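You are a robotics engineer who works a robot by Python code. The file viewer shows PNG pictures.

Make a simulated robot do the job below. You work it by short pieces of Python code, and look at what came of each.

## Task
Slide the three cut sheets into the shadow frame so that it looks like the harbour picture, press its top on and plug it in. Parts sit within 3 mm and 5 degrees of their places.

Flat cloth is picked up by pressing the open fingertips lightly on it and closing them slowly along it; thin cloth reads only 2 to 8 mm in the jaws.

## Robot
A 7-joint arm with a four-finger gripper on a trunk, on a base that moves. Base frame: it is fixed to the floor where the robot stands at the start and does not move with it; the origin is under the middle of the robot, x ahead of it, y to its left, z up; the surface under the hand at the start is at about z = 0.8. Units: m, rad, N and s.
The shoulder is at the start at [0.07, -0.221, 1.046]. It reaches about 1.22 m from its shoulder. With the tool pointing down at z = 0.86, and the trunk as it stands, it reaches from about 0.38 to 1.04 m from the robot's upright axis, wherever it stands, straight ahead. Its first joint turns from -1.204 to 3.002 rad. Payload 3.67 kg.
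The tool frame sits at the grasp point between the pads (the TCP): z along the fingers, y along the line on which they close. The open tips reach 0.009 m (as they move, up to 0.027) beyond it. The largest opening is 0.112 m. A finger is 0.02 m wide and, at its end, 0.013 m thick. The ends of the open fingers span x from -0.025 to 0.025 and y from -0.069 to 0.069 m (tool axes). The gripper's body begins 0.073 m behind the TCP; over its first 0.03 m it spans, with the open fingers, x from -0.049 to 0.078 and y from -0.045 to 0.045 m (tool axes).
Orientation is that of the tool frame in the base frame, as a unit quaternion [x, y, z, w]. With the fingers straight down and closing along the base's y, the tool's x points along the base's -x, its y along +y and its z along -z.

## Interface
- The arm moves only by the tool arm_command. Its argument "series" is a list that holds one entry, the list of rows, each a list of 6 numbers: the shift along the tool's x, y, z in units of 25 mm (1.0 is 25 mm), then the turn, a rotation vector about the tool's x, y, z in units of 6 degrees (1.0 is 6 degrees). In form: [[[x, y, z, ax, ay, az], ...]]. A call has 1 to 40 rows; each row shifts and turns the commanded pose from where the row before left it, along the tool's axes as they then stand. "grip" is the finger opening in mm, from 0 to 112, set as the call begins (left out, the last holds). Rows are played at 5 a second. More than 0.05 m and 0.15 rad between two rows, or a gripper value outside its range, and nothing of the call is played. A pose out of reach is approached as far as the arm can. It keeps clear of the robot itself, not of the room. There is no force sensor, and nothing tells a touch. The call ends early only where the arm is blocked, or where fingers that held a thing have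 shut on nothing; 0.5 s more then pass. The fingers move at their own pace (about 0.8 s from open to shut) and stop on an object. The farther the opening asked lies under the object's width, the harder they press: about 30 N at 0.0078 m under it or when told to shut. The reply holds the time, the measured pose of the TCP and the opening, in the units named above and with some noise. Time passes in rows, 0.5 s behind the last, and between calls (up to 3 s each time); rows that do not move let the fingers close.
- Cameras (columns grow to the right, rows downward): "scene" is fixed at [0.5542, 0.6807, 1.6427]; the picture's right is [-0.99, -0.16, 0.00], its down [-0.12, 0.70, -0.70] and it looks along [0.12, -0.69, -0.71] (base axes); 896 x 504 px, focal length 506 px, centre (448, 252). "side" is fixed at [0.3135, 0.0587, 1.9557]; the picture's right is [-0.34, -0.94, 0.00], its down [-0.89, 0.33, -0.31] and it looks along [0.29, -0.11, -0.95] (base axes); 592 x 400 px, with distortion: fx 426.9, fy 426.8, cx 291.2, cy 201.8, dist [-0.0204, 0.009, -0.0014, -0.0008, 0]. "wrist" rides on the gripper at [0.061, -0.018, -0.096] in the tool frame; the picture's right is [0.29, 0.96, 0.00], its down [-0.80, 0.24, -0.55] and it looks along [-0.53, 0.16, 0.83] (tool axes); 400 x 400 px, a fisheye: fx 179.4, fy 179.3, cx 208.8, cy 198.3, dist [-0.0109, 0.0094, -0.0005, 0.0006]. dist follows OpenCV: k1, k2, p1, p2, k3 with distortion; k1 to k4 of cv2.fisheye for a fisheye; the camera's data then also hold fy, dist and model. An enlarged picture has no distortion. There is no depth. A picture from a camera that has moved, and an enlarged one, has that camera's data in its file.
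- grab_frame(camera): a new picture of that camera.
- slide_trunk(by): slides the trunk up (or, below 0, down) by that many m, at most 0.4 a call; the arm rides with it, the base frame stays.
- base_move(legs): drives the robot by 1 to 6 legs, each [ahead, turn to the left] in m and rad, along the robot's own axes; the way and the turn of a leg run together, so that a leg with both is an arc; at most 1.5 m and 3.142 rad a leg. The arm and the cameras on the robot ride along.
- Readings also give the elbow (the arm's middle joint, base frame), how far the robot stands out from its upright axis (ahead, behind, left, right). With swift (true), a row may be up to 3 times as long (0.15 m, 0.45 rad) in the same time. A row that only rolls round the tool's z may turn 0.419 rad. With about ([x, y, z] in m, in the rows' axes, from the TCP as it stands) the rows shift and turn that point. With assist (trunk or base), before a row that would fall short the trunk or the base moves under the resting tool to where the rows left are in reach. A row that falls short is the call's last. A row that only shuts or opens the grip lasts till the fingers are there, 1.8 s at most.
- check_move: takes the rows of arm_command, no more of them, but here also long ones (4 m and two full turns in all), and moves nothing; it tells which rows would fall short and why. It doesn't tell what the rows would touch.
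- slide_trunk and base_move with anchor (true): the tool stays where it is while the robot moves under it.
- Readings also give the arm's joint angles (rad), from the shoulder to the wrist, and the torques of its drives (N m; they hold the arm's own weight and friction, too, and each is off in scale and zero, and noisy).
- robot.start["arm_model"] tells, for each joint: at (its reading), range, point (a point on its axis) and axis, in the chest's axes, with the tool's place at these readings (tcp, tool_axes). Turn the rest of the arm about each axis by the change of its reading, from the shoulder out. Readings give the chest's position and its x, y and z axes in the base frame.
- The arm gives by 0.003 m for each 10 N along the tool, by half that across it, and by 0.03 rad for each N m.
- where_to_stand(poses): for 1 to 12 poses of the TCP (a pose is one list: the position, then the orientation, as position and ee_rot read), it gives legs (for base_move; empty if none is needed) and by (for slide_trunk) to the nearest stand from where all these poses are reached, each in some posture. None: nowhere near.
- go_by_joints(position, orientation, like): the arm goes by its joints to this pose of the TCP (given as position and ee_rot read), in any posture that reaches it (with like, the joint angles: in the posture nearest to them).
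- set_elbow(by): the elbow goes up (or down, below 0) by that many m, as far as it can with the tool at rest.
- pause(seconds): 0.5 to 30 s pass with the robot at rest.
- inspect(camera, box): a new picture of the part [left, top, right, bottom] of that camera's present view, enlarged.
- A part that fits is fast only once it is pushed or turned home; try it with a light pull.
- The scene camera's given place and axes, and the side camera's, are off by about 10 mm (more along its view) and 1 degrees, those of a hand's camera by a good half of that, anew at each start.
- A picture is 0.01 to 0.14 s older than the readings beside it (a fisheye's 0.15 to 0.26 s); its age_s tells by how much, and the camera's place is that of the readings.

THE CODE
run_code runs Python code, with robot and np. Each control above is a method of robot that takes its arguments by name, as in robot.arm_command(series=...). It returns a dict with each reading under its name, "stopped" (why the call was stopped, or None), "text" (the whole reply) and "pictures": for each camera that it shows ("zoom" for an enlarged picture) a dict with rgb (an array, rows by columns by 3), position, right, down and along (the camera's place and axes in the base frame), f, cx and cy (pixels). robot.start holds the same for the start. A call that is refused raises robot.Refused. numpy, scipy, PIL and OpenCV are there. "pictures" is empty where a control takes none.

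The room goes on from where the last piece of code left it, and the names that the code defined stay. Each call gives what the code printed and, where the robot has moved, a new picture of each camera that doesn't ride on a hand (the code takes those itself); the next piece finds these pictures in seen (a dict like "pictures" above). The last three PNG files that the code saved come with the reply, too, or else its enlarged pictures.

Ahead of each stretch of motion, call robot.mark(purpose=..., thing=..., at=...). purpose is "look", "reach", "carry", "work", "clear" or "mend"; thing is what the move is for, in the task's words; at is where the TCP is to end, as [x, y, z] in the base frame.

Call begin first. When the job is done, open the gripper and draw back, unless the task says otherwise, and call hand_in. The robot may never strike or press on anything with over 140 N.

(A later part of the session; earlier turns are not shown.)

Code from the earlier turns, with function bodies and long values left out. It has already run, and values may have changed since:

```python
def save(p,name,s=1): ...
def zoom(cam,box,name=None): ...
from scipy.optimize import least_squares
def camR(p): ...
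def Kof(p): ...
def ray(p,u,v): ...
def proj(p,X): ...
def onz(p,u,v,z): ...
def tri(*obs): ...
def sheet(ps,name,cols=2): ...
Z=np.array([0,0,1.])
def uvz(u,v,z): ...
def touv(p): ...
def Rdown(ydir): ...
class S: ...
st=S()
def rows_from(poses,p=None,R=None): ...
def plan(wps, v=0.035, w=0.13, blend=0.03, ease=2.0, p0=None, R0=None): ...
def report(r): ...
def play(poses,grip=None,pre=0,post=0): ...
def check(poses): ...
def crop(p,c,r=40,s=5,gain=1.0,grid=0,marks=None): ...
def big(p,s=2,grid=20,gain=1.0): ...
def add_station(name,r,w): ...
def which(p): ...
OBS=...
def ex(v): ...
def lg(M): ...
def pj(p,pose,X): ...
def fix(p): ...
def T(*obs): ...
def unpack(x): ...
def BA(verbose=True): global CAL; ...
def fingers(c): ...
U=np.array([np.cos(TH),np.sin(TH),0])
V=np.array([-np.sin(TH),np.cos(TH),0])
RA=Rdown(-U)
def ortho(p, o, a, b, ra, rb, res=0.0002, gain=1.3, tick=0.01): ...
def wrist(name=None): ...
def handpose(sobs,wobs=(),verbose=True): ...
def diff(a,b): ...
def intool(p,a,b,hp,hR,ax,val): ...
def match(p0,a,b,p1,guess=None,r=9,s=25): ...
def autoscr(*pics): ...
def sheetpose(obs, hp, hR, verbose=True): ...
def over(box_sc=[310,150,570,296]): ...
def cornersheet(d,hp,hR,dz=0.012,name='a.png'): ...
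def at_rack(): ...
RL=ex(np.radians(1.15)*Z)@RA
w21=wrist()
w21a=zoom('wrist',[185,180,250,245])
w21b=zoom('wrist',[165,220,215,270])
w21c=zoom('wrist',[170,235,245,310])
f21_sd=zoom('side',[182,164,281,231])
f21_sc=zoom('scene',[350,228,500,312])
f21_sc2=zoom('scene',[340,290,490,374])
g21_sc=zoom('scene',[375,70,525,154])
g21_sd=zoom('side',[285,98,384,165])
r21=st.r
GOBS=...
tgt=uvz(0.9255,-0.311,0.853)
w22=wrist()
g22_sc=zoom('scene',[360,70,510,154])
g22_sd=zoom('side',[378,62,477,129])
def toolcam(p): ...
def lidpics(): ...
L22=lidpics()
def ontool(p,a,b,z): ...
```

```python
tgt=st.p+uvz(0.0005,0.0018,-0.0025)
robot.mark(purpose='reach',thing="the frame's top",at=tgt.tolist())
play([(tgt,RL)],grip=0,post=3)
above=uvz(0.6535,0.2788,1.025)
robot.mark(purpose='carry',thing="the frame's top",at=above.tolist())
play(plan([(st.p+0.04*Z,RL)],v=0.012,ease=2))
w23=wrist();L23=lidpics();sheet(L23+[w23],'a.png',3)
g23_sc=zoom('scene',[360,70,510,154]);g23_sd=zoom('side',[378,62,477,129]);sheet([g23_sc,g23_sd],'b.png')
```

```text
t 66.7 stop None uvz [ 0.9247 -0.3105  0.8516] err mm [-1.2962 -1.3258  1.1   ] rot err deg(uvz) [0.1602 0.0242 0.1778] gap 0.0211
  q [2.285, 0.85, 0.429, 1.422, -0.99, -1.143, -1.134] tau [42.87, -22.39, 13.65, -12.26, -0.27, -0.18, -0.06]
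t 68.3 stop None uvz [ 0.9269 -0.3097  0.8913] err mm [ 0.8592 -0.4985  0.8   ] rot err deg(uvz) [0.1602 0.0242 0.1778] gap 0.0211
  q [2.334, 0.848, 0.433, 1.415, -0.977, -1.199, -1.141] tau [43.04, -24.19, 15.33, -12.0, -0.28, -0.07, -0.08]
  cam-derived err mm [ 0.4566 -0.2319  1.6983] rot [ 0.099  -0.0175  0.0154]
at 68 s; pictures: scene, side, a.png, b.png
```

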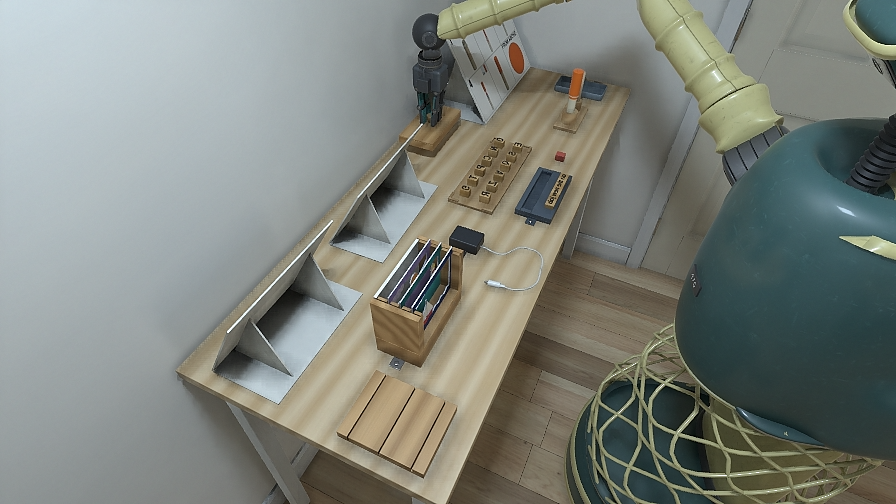

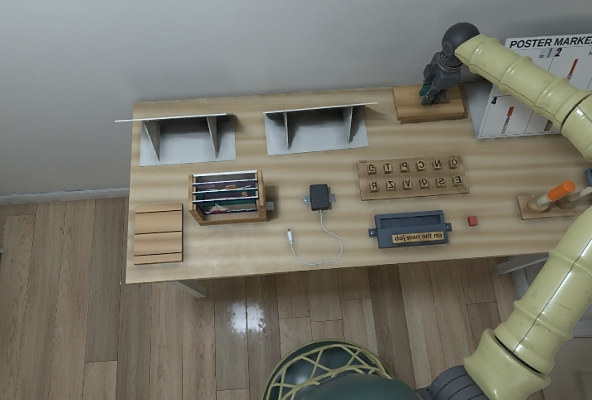

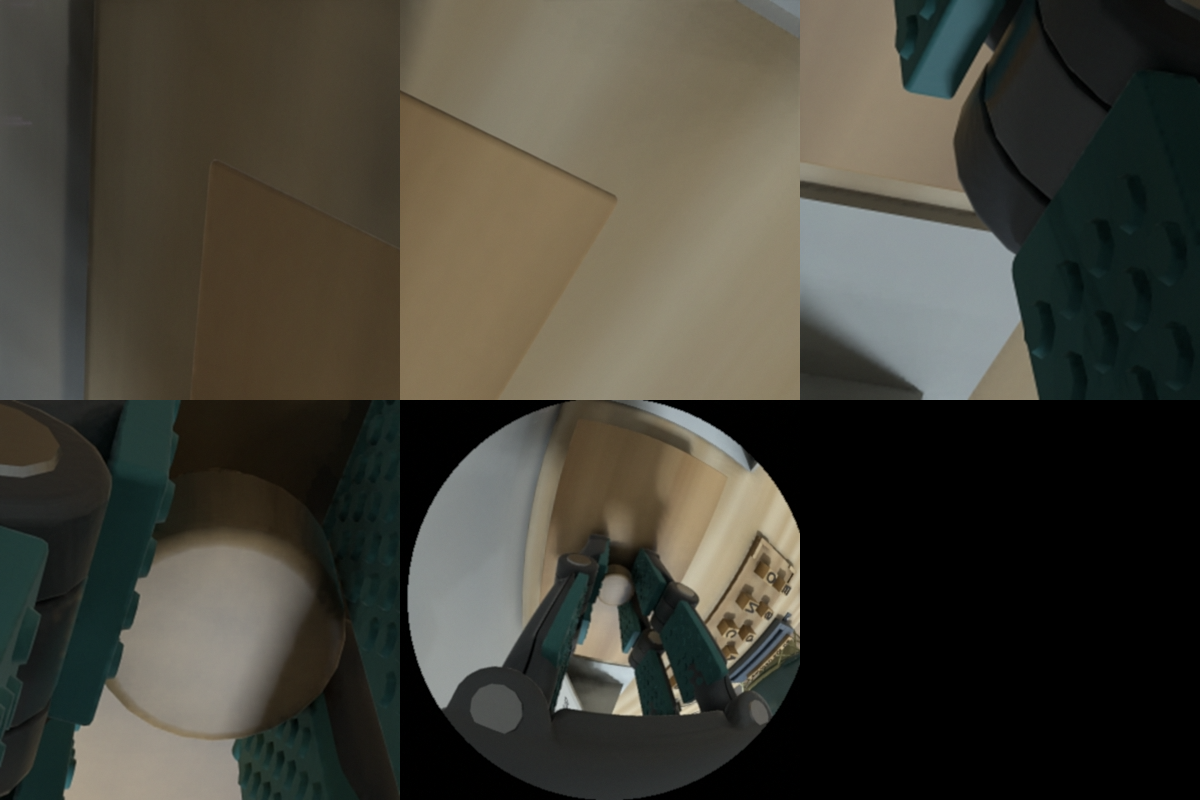

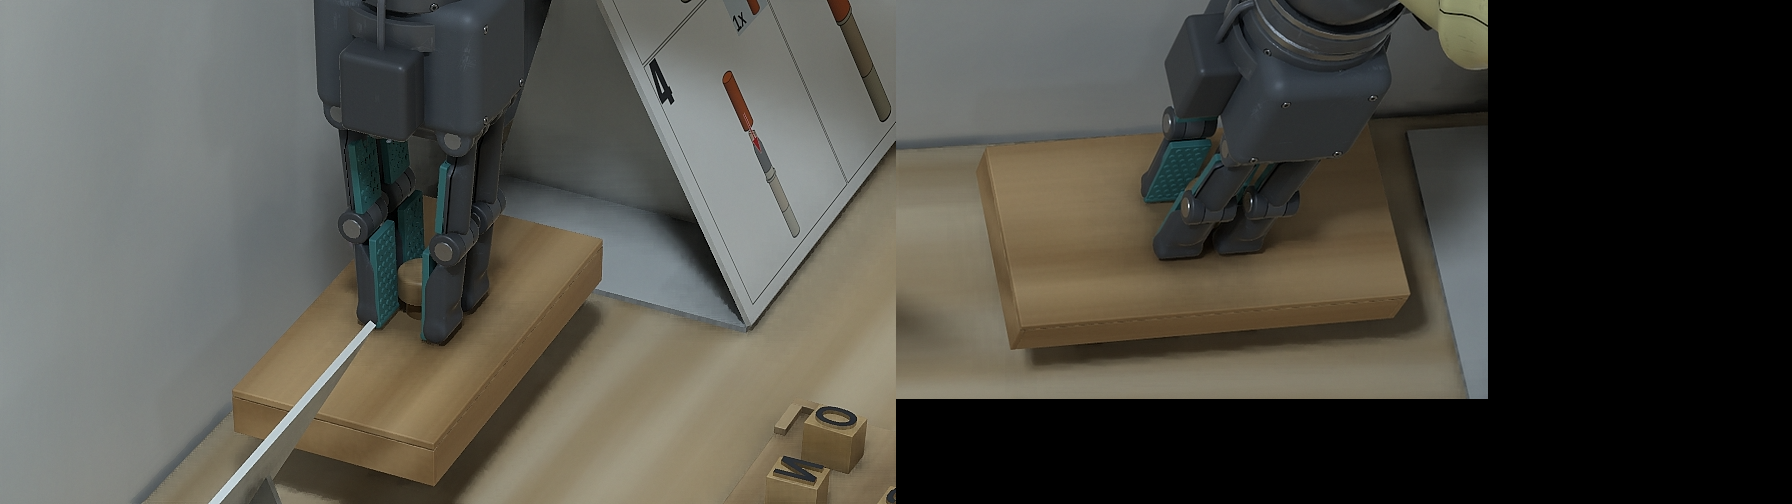

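```python
above=uvz(0.6535,0.2788,1.017)
robot.mark(purpose='carry',thing="the frame's top",at=above.tolist())
ps=plan([(uvz(0.78,-0.28,1.055),RA),(above+0.03*Z,RA),(above,RA,0.016)],v=0.03,blend=0.06,ease=3);print(len(ps))
play(ps)
w24=wrist();L24=lidpics()
def lidviews(): return dict(a=zoom('scene',[345,215,495,299]),b=zoom('scene',[335,265,485,349]),s=zoom('side',[175,152,274,219]))
v24=lidviews();sheet([v24['a'],v24['s'],v24['b'],np.hstack([L24[0]['rgb'],L24[1]['rgb']])],'b.png')
```

```text
32
t 74.9 stop None uvz [0.6523 0.278  1.0178] err mm [-1.2136 -0.7665  0.8   ] rot err deg(uvz) [-0.138  -0.1832  0.2514] gap 0.0211
  q [2.44, 0.119, 0.805, 1.658, -0.635, -1.108, -0.351] tau [44.36, 7.69, 10.48, -15.83, -0.35, -0.05, -0.05]
  cam-derived err mm [0.0635 0.7488 0.9489] rot [-0.1045 -0.1324  0.2859]
at 75 s; pictures: scene, side, b.png
```

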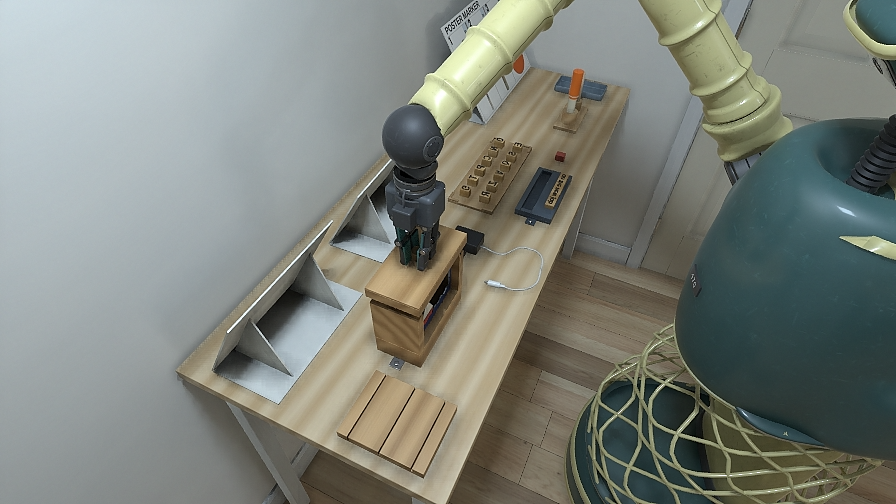

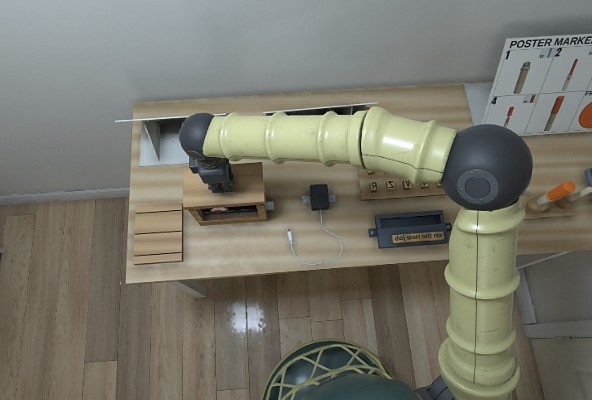

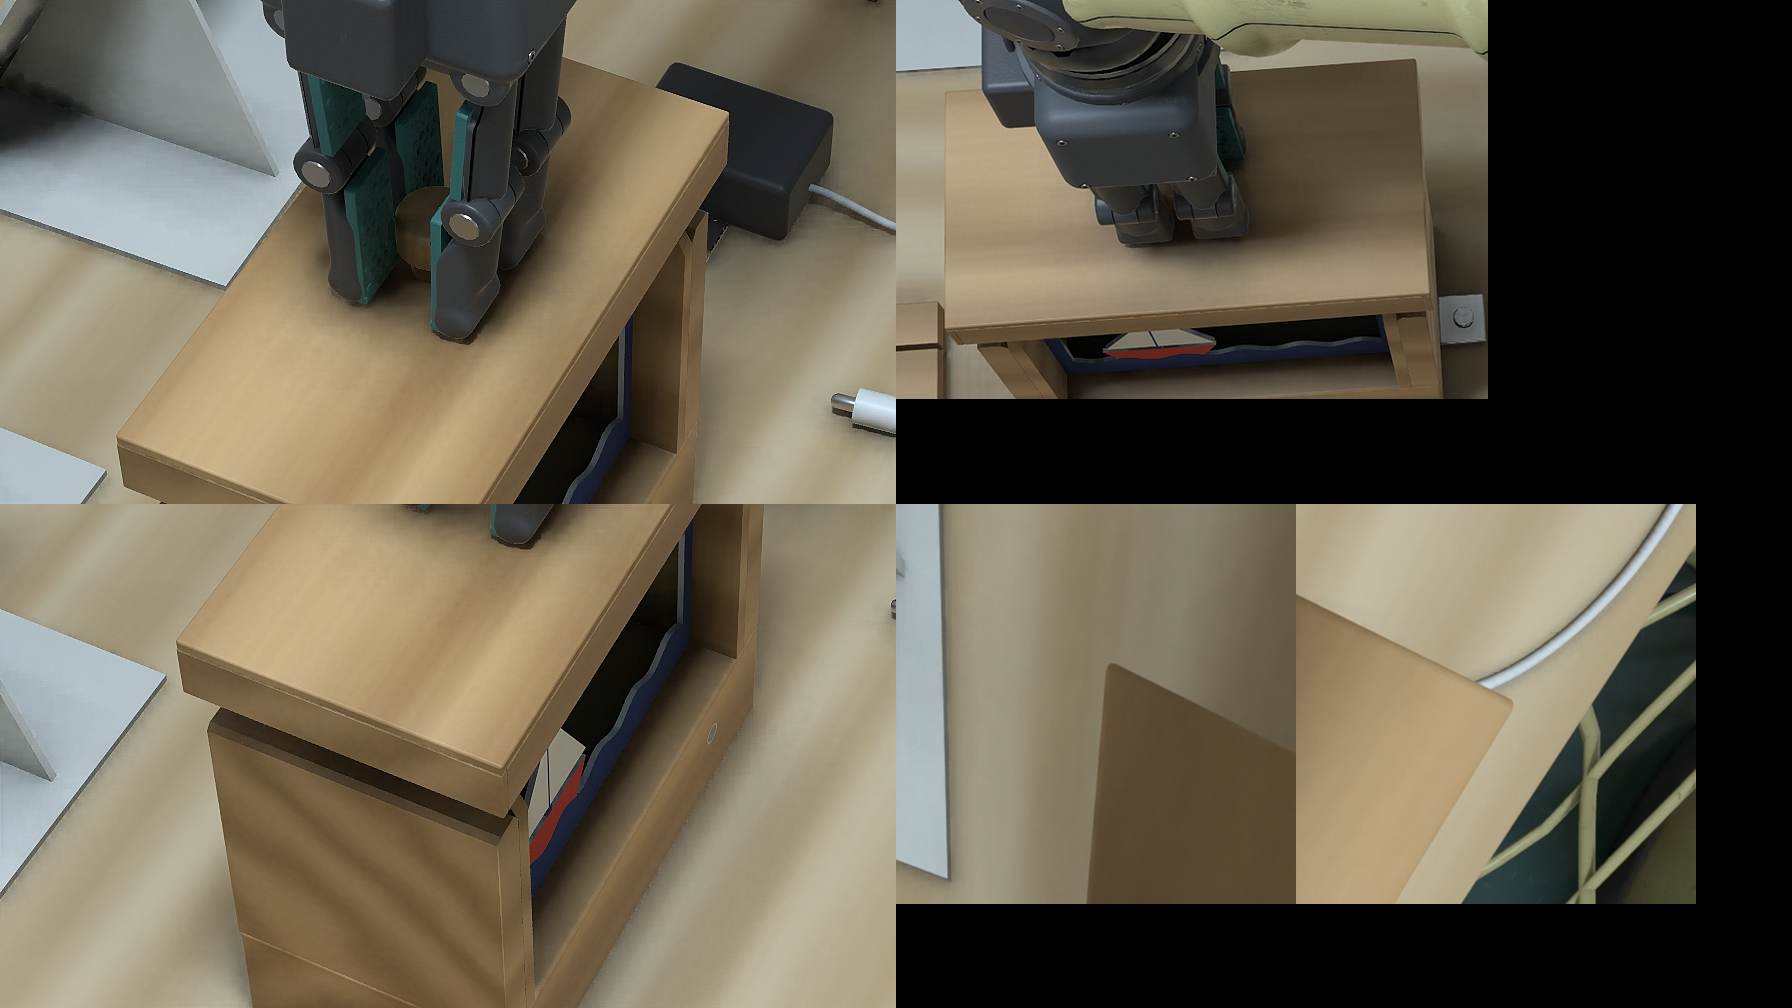

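```python
v=v24
sheet([crop(v['b'],(180,140),25,8,1.2,10),crop(v['b'],(185,188),25,8,1.2,10),crop(v['b'],(503,268),25,8,1.2,10),crop(v['b'],(505,315),25,8,1.2,10),crop(v['a'],(728,115),25,8,1.2,10),crop(v['a'],(727,168),25,8,1.2,10),crop(v['s'],(50,92),25,8,1.2,10),crop(v['s'],(55,335),25,8,1.2,10),crop(v['s'],(520,60),25,8,1.2,10),crop(v['s'],(535,300),25,8,1.2,10)],'a.png',4)
a=ortho(f21_sd,[0,0,0.9475],1,0,(0.385,0.175),(0.595,0.71));b=ortho(v['s'],[0,0,0.989],1,0,(0.385,0.175),(0.595,0.71))
sheet([a,b],'b.png',1)
```

```text
at 75 s; pictures: a.png, b.png
```

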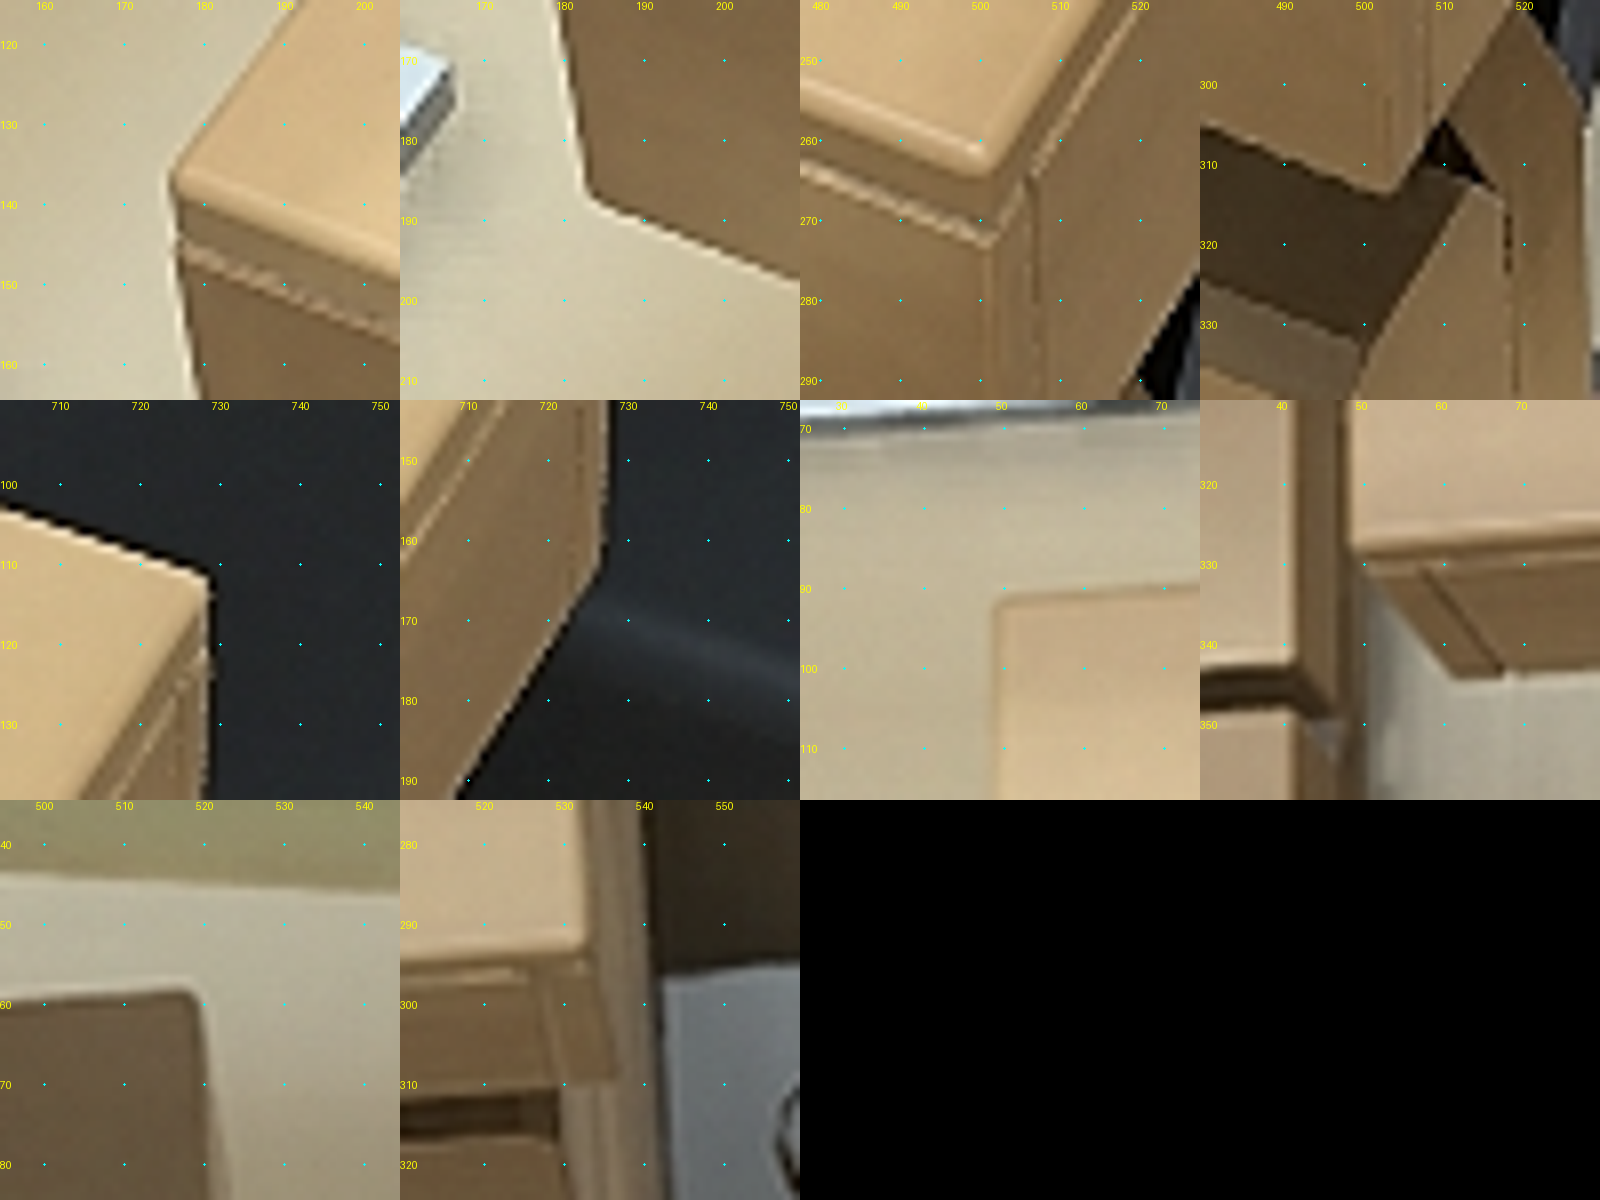

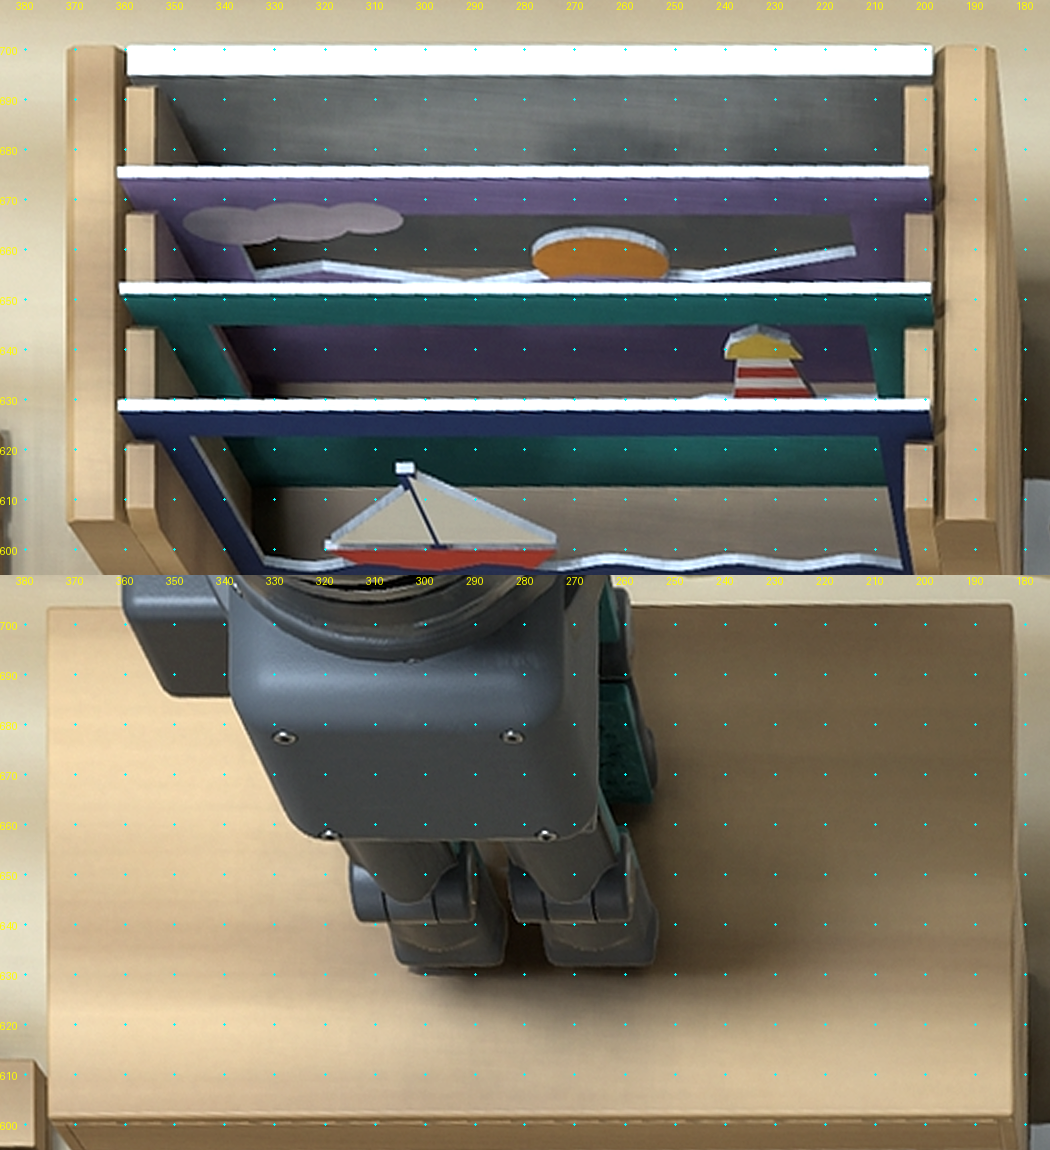

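```python
def boxfit(obs,c0,dim0,fixdim=False):
    B=np.array([U,V,Z]);P=[(fix(p),np.array([su/2,sv/2,t-1.]),np.array([a,b])) for p,su,sv,t,a,b in obs]
    res=lambda x:np.concatenate([proj(q,(x[:3]+ex(x[3:6])@(X*x[6:9]))@B)[0]-m for q,X,m in P]+[(x[6:9]-dim0)/(1e-5 if fixdim else .003),x[3:6]/.05])
    s=least_squares(res,np.r_[c0,0,0,0,dim0],x_scale=.01);print('top centre',s.x[:3],'deg',np.degrees(s.x[3:6]),'dim',s.x[6:],'res',np.round(s.fun[:-6],1));return s.x
xl=boxfit([(v['b'],1,1,1,175.3,136.5),(v['b'],1,1,0,183,187.7),(v['b'],-1,1,1,501.2,262.5),(v['b'],-1,1,0,503.7,314.5),(v['a'],-1,-1,1,729,111),(v['a'],-1,-1,0,726.6,163.5),(v['s'],1,1,1,48.7,91),(v['s'],-1,1,1,48.5,327.5),(v['s'],-1,1,0,61.3,344.5),(v['s'],1,-1,1,519.5,57.7),(v['s'],-1,-1,1,533.3,292.6),(v['s'],-1,-1,0,537,309.7)],[.653,.279,.989],np.array([.102,.193,.022]))
```

```text
top centre [0.6531 0.2791 0.9889] deg [-0.1024 -0.0248  0.1397] dim [0.1022 0.1933 0.0229] res [-0.4 -0.3  0.6  0.2 -0.2  0.4 -0.2 -0.6  0.1  0.1 -0.3 -0.1 -0.1 -0.2 -0.3  0.3  0.3  0.3 -0.2  0.   0.4 -0.2 -0.1  0.4]
at 75 s; pictures: none, as the robot has not moved
```

```python
LOBS=[('b',1,1,1,175.3,136.5),('b',-1,1,1,501.2,262.5),('a',-1,-1,1,729,111),('s',1,1,1,48.7,91),('s',-1,1,1,48.5,327.5),('s',1,-1,1,519.5,57.7),('s',-1,-1,1,533.3,292.6)]
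def lidcrops(v,c,name='a.png'):
    ims=[]
    for k,su,sv,t,a,b in LOBS:
        m=proj(fix(v[k]),uvz(*(np.array(c)+np.array([su/2,sv/2,t-1.])*xl[6:9])))[0];ims.append(crop(v[k],m,20,10,1.2,10,[m]));print(k,su,sv,t,m)
    sheet(ims,name,4)
RL2=ex(np.radians(-0.12)*Z)@RA
tgt=st.p+uvz(0.0002,-0.0003,-0.0165)
robot.mark(purpose='carry',thing="the frame's top",at=tgt.tolist())
play(plan([(tgt,RL2)],v=0.005,ease=1))
w25=wrist();v=v25=lidviews();lidcrops(v,[0.6536,0.2790,0.9724])
```

```text
t 76.2 stop None uvz [0.6524 0.2783 1.0006] err mm [-1.2767 -0.2191  0.1   ] rot err deg(uvz) [-0.1157 -0.3436  0.3714] gap 0.0211
  q [2.421, 0.12, 0.803, 1.67, -0.656, -1.087, -0.339] tau [44.03, 7.73, 10.57, -15.32, -0.37, -0.01, 0.07]
  cam-derived err mm [ 0.0348 -0.3824  2.2333] rot [-0.1245 -0.1154  0.2184]
b 1 1 1 [179.2693 172.0635]
b -1 1 1 [500.3442 298.7365]
a -1 -1 1 [726.271  149.2133]
s 1 1 1 [ 58.2944 104.5038]
s -1 1 1 [ 57.5504 338.3007]
s 1 -1 1 [522.0882  73.2182]
s -1 -1 1 [535.7327 304.8028]
at 76 s; pictures: scene, side, a.png
```

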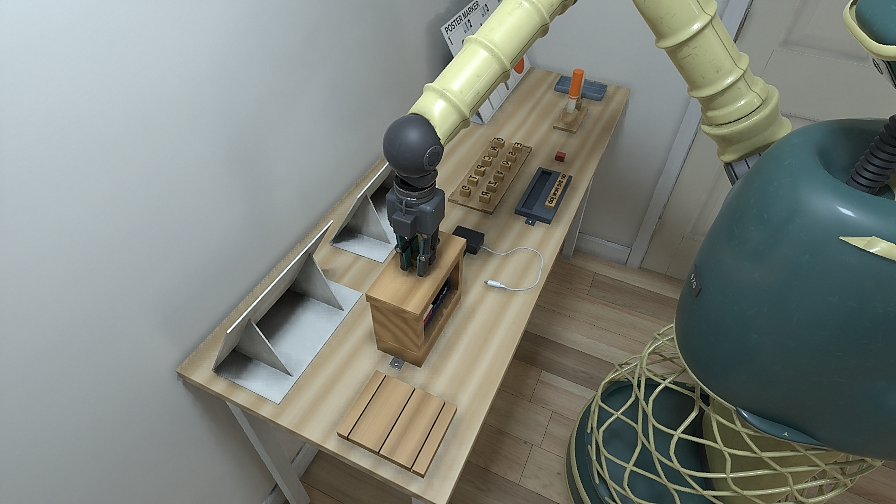

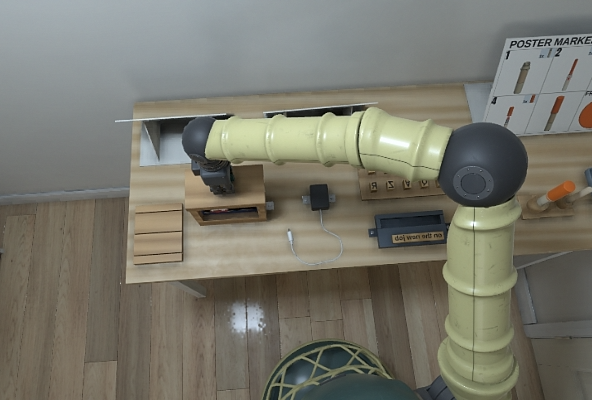

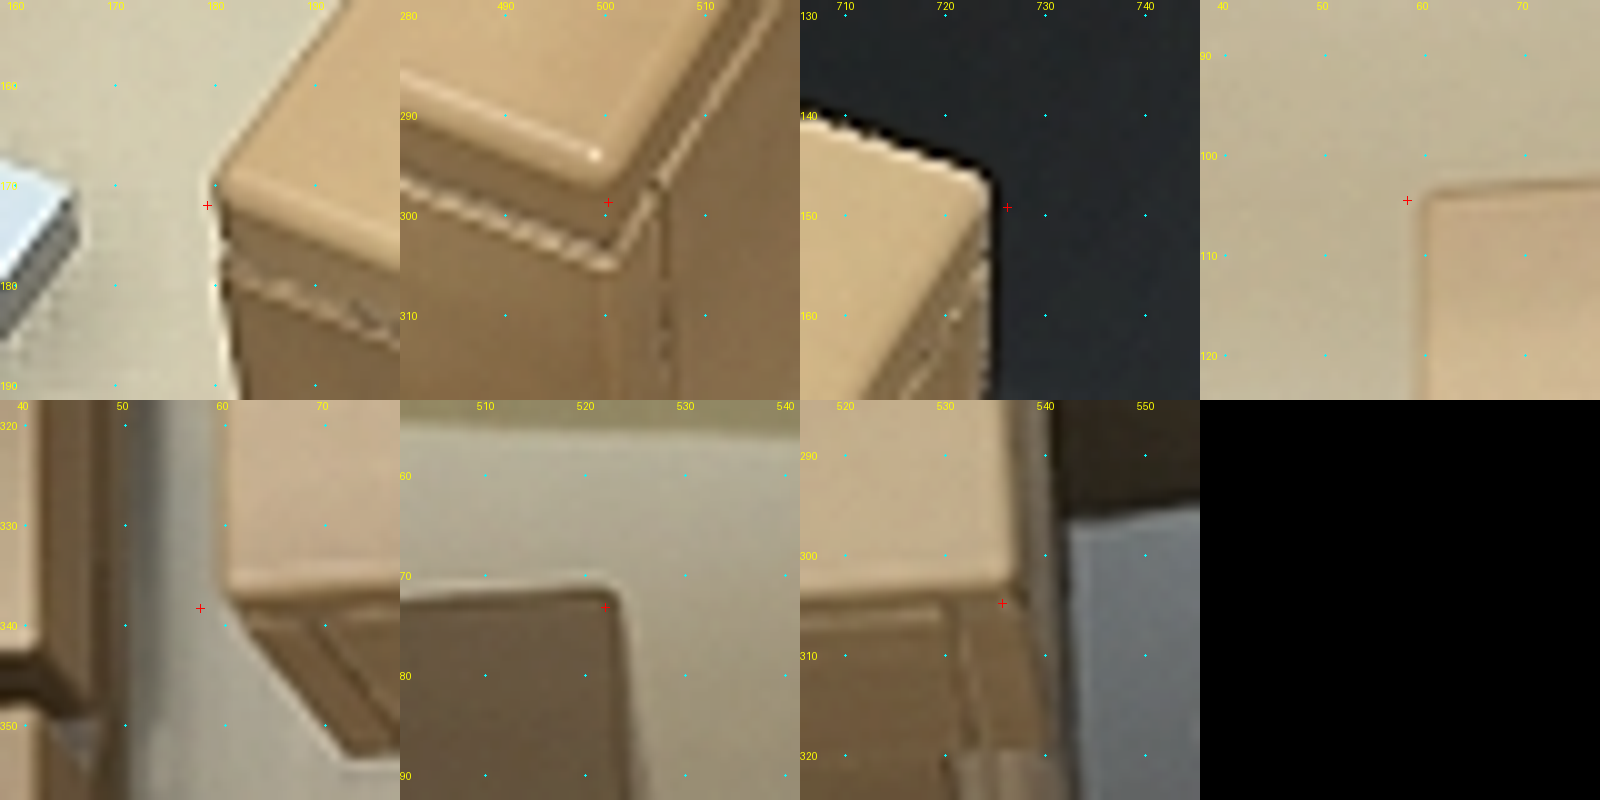

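```python
tgt=st.p+uvz(-0.0002,0.0004,-0.0105)
robot.mark(purpose='work',thing="the frame's top",at=tgt.tolist())
play(plan([(tgt,RL2)],v=0.003,ease=1))
w26=wrist();v=v26=lidviews();lidcrops(v,[0.6536,0.2790,0.9640]);L26=lidpics()
sheet([v['a'],v['s'],v['b'],np.hstack([L26[0]['rgb'],L26[1]['rgb']])],'b.png')
```

```text
t 77.4 stop None uvz [0.6528 0.2777 0.9943] err mm [-0.6911 -1.2366  4.3   ] rot err deg(uvz) [-0.069  -0.0915  0.0503] gap 0.0211
  q [2.416, 0.117, 0.796, 1.674, -0.656, -1.075, -0.332] tau [37.69, 5.34, 7.76, -12.63, -0.52, -0.09, 0.07]
  cam-derived err mm [0.0325 0.4483 3.5238] rot [-0.0305 -0.145  -0.1042]
b 1 1 1 [182.4119 190.7856]
b -1 1 1 [501.262  317.2008]
a -1 -1 1 [725.259  168.1595]
s 1 1 1 [ 62.9481 112.2259]
s -1 1 1 [ 62.3538 344.4571]
s 1 -1 1 [523.2636  81.1338]
s -1 -1 1 [536.8395 311.184 ]
at 77 s; pictures: scene, side, a.png, b.png
```

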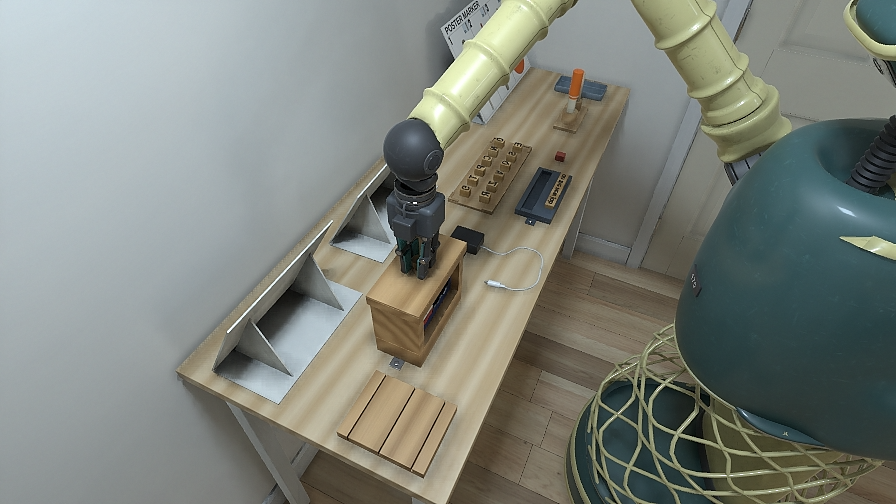

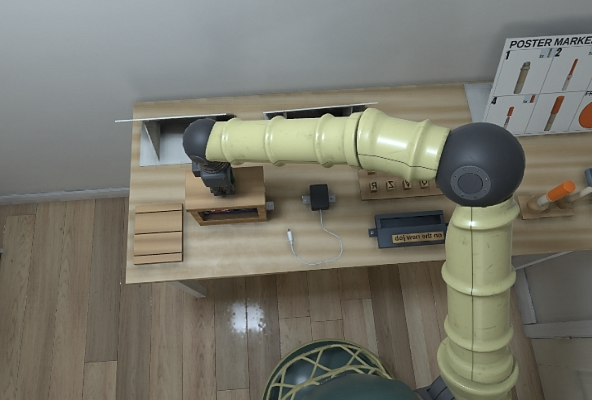

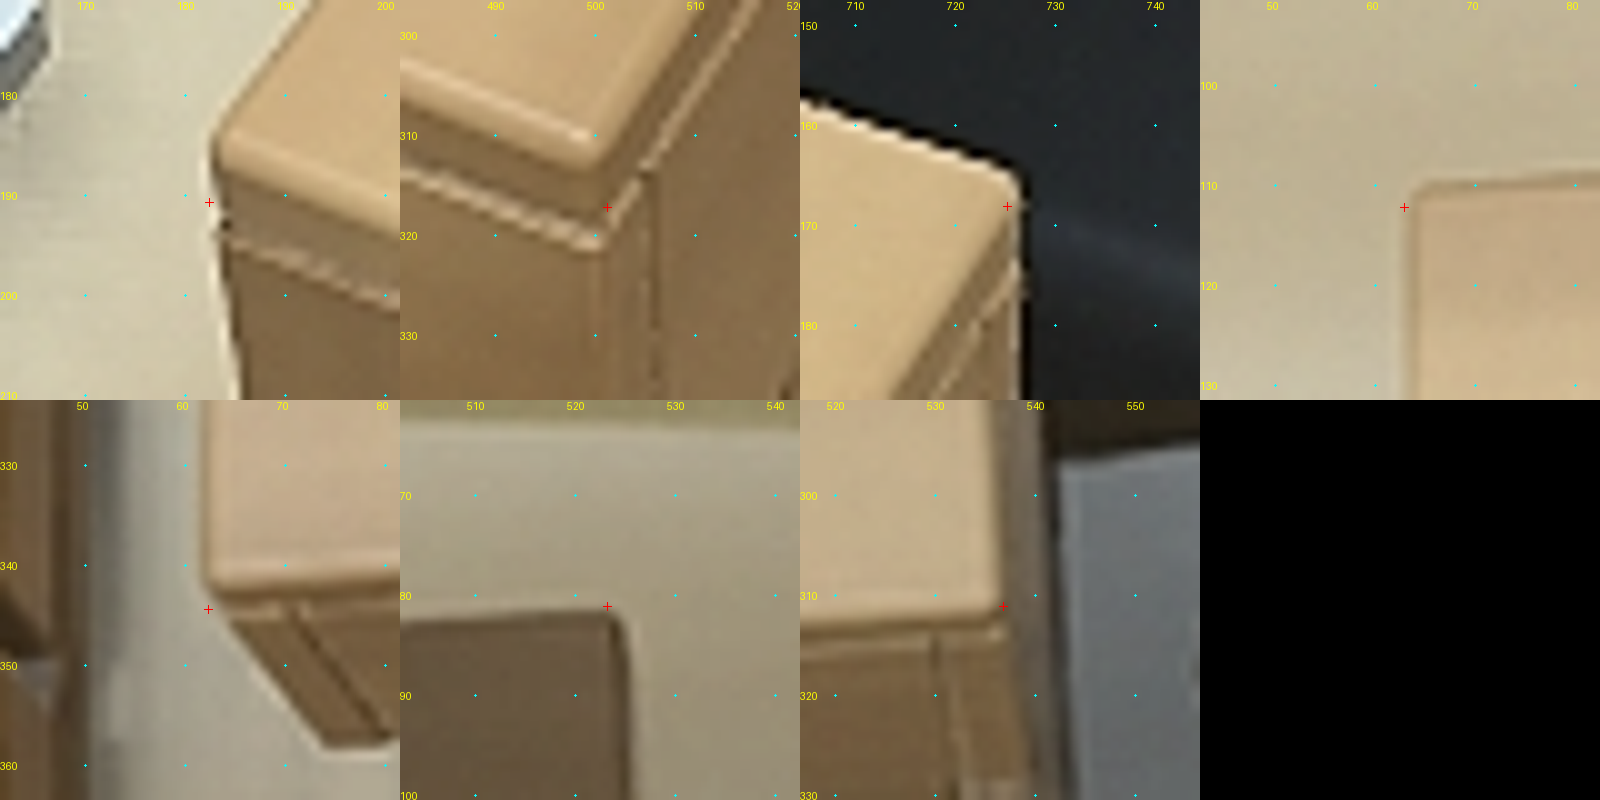

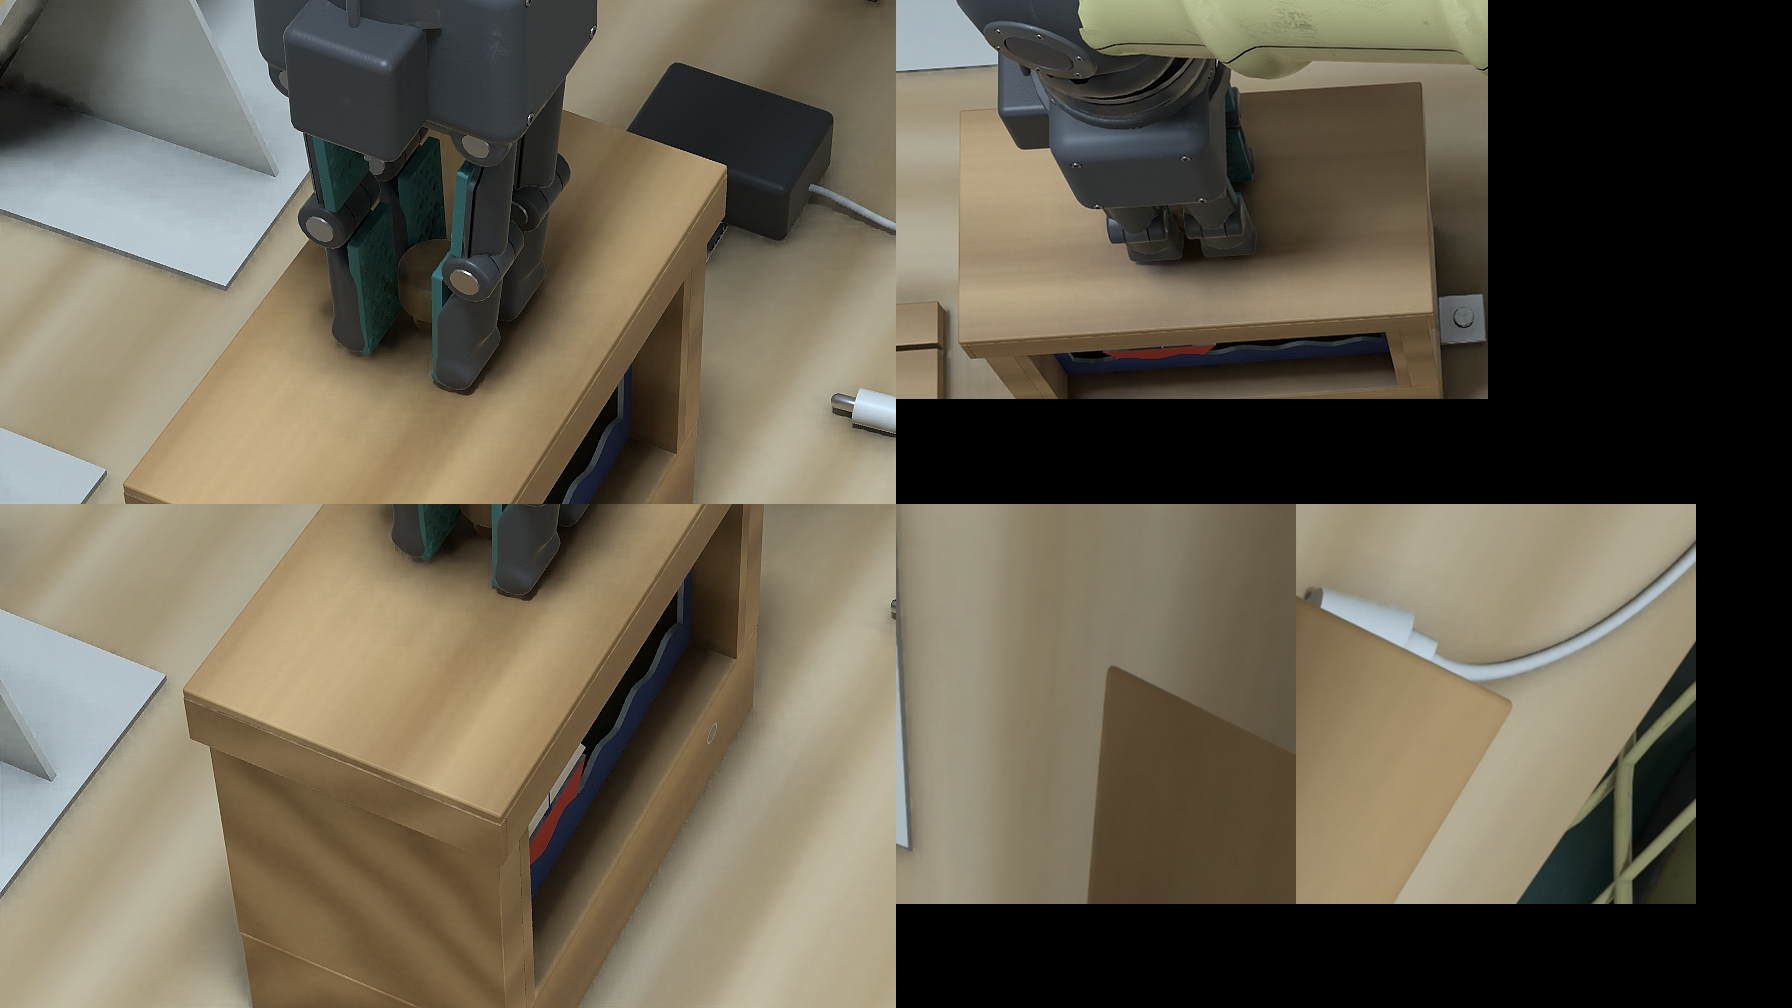

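```python
P26=[(182.4,185.8),(500.3,312.7),(726.8,164.8),(63,109.8),(61.8,342.2),(524.7,81),(536.5,311.8)]
def lidfit(v):
    o=[]
    for (k,su,sv,t,_,_),(a,b) in zip(LOBS,P26):
        x,y,s=match(v26[k],a,b,v[k],r=6,s=10)
        if s>0.8:o.append((v[k],su,sv,t,x,y))
    return boxfit(o,[.653,.279,.965],xl[6:9],True)
lidfit(v26)
tgt=st.p-0.0075*Z
robot.mark(purpose='work',thing="the frame's top",at=tgt.tolist())
play(plan([(tgt,RA)],v=0.003,ease=1),post=1)
w27=wrist();v=v27=lidviews();lidcrops(v,[0.6536,0.2790,0.9640]);lidfit(v)
```

```text
top centre [0.6535 0.2787 0.9656] deg [ 0.0663  0.1511 -0.253 ] dim [0.1022 0.1933 0.0229] res [-0.5 -0.1 -0.   0.   0.4  0.2  0.3  0.3 -0.4  0.3 -0.3  0.   0.5 -0.5]
t 78.5 stop None uvz [0.6525 0.2786 0.9938] err mm [-0.9673 -0.2755 11.3   ] rot err deg(uvz) [ 0.1593 -0.5504 -0.2302] gap 0.0211
  q [2.417, 0.115, 0.794, 1.677, -0.66, -1.065, -0.328] tau [30.26, 1.73, 5.84, -6.25, 0.15, -0.45, -0.01]
  cam-derived err mm [ 0.9527  0.6682 11.6302] rot [ 0.1644 -0.4803 -0.2379]
b 1 1 1 [182.4119 190.7856]
b -1 1 1 [501.262  317.2008]
a -1 -1 1 [725.259  168.1595]
s 1 1 1 [ 62.9481 112.2259]
s -1 1 1 [ 62.3538 344.4571]
s 1 -1 1 [523.2636  81.1338]
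s -1 -1 1 [536.8395 311.184 ]
top centre [0.6535 0.2791 0.9645] deg [ 0.0378  0.0847 -0.2694] dim [0.1022 0.1933 0.0229] res [-0.3  0.   0.  -0.   0.6  0.3  0.1  0.3 -0.3 -0.  -0.1 -0.2  0.4 -0.5]
at 79 s; pictures: scene, side, a.png
```

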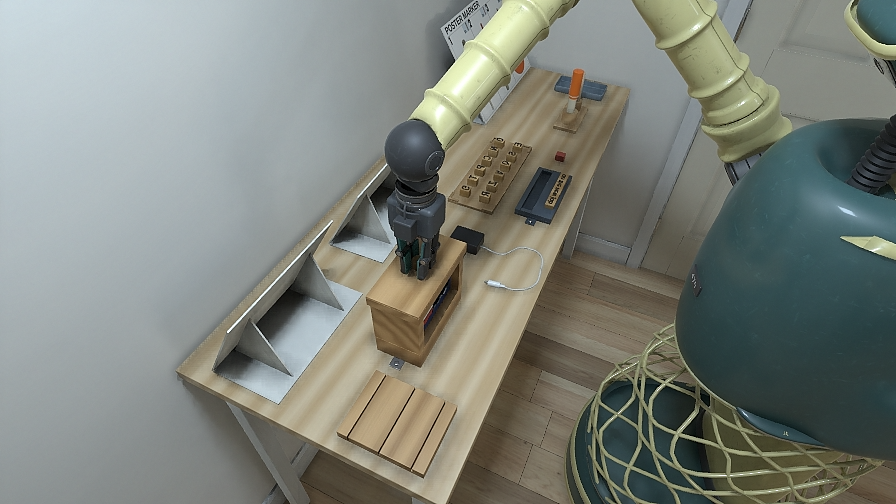

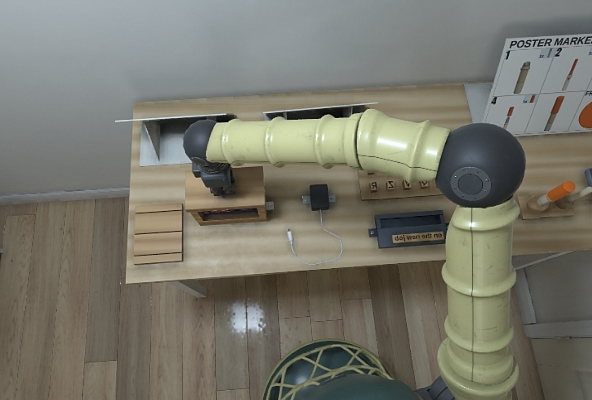

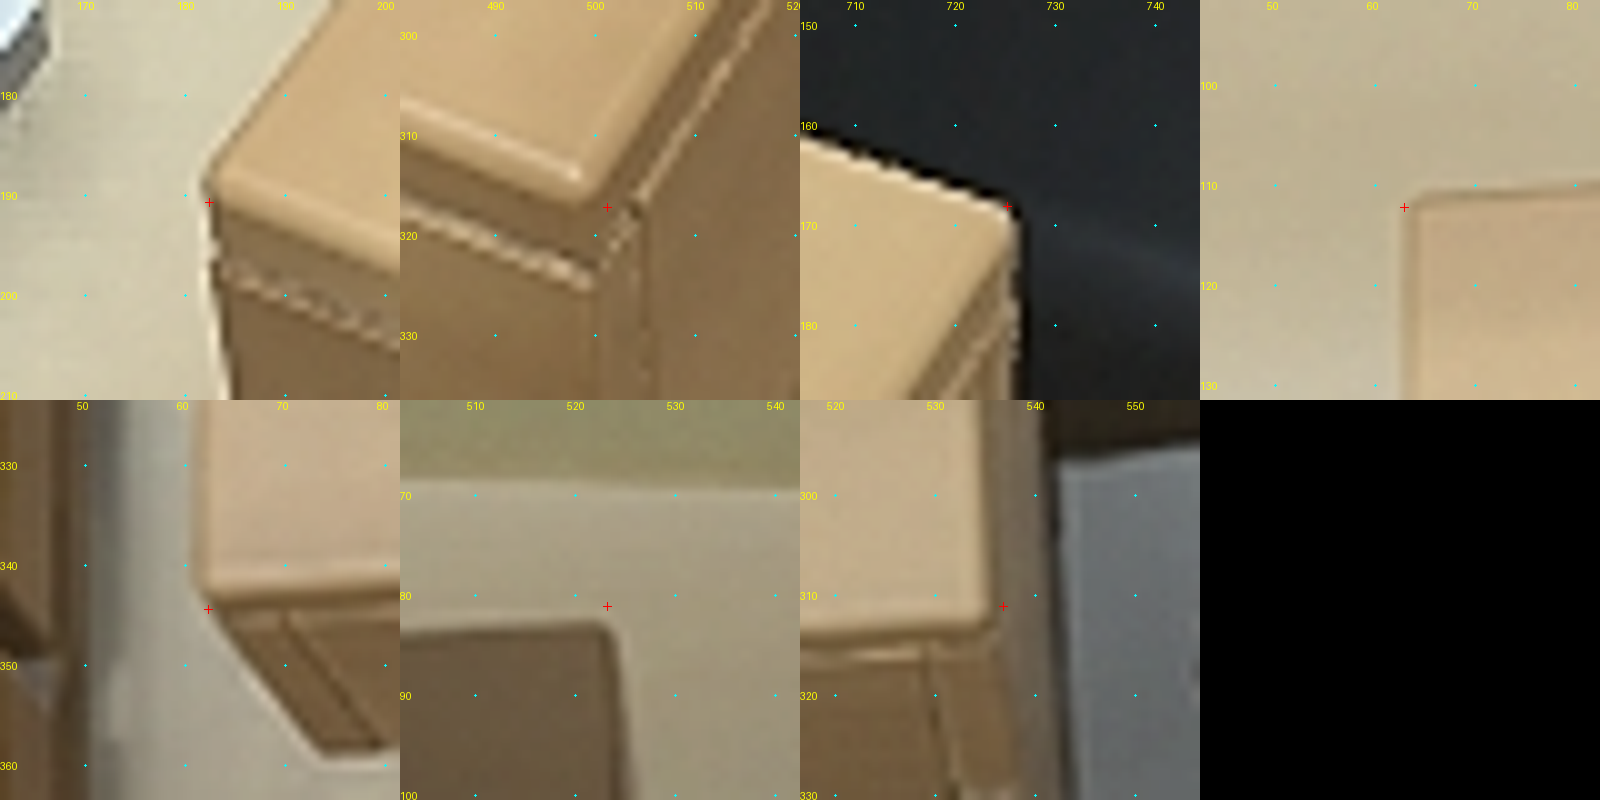

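```python
tgt=st.p.copy();tgt[2]=0.9953
robot.mark(purpose='work',thing="the frame's top",at=tgt.tolist())
play(plan([(tgt,RA)],v=0.005,ease=1),post=1)
w28=wrist();v=v28=lidviews();lidfit(v)
```

```text
t 79.6 stop None uvz [0.6525 0.2786 0.9938] err mm [-0.9673 -0.2755 -1.5   ] rot err deg(uvz) [ 0.1367 -0.3899 -0.2302] gap 0.0211
  q [2.423, 0.113, 0.792, 1.679, -0.656, -1.065, -0.328] tau [45.93, 8.75, 10.72, -15.97, 0.06, -0.74, -0.1]
  cam-derived err mm [ 0.4637 -0.5214 -1.4725] rot [-0.0294 -0.4717 -0.2423]
top centre [0.6535 0.2791 0.9645] deg [ 0.0595  0.1107 -0.2627] dim [0.1022 0.1933 0.0229] res [-0.3 -0.   0.   0.   0.6  0.3  0.1  0.3 -0.3 -0.  -0.1 -0.2  0.4 -0.6]
at 80 s; pictures: scene, side, 272_zoom.png, 273_zoom.png, 274_zoom.png
```

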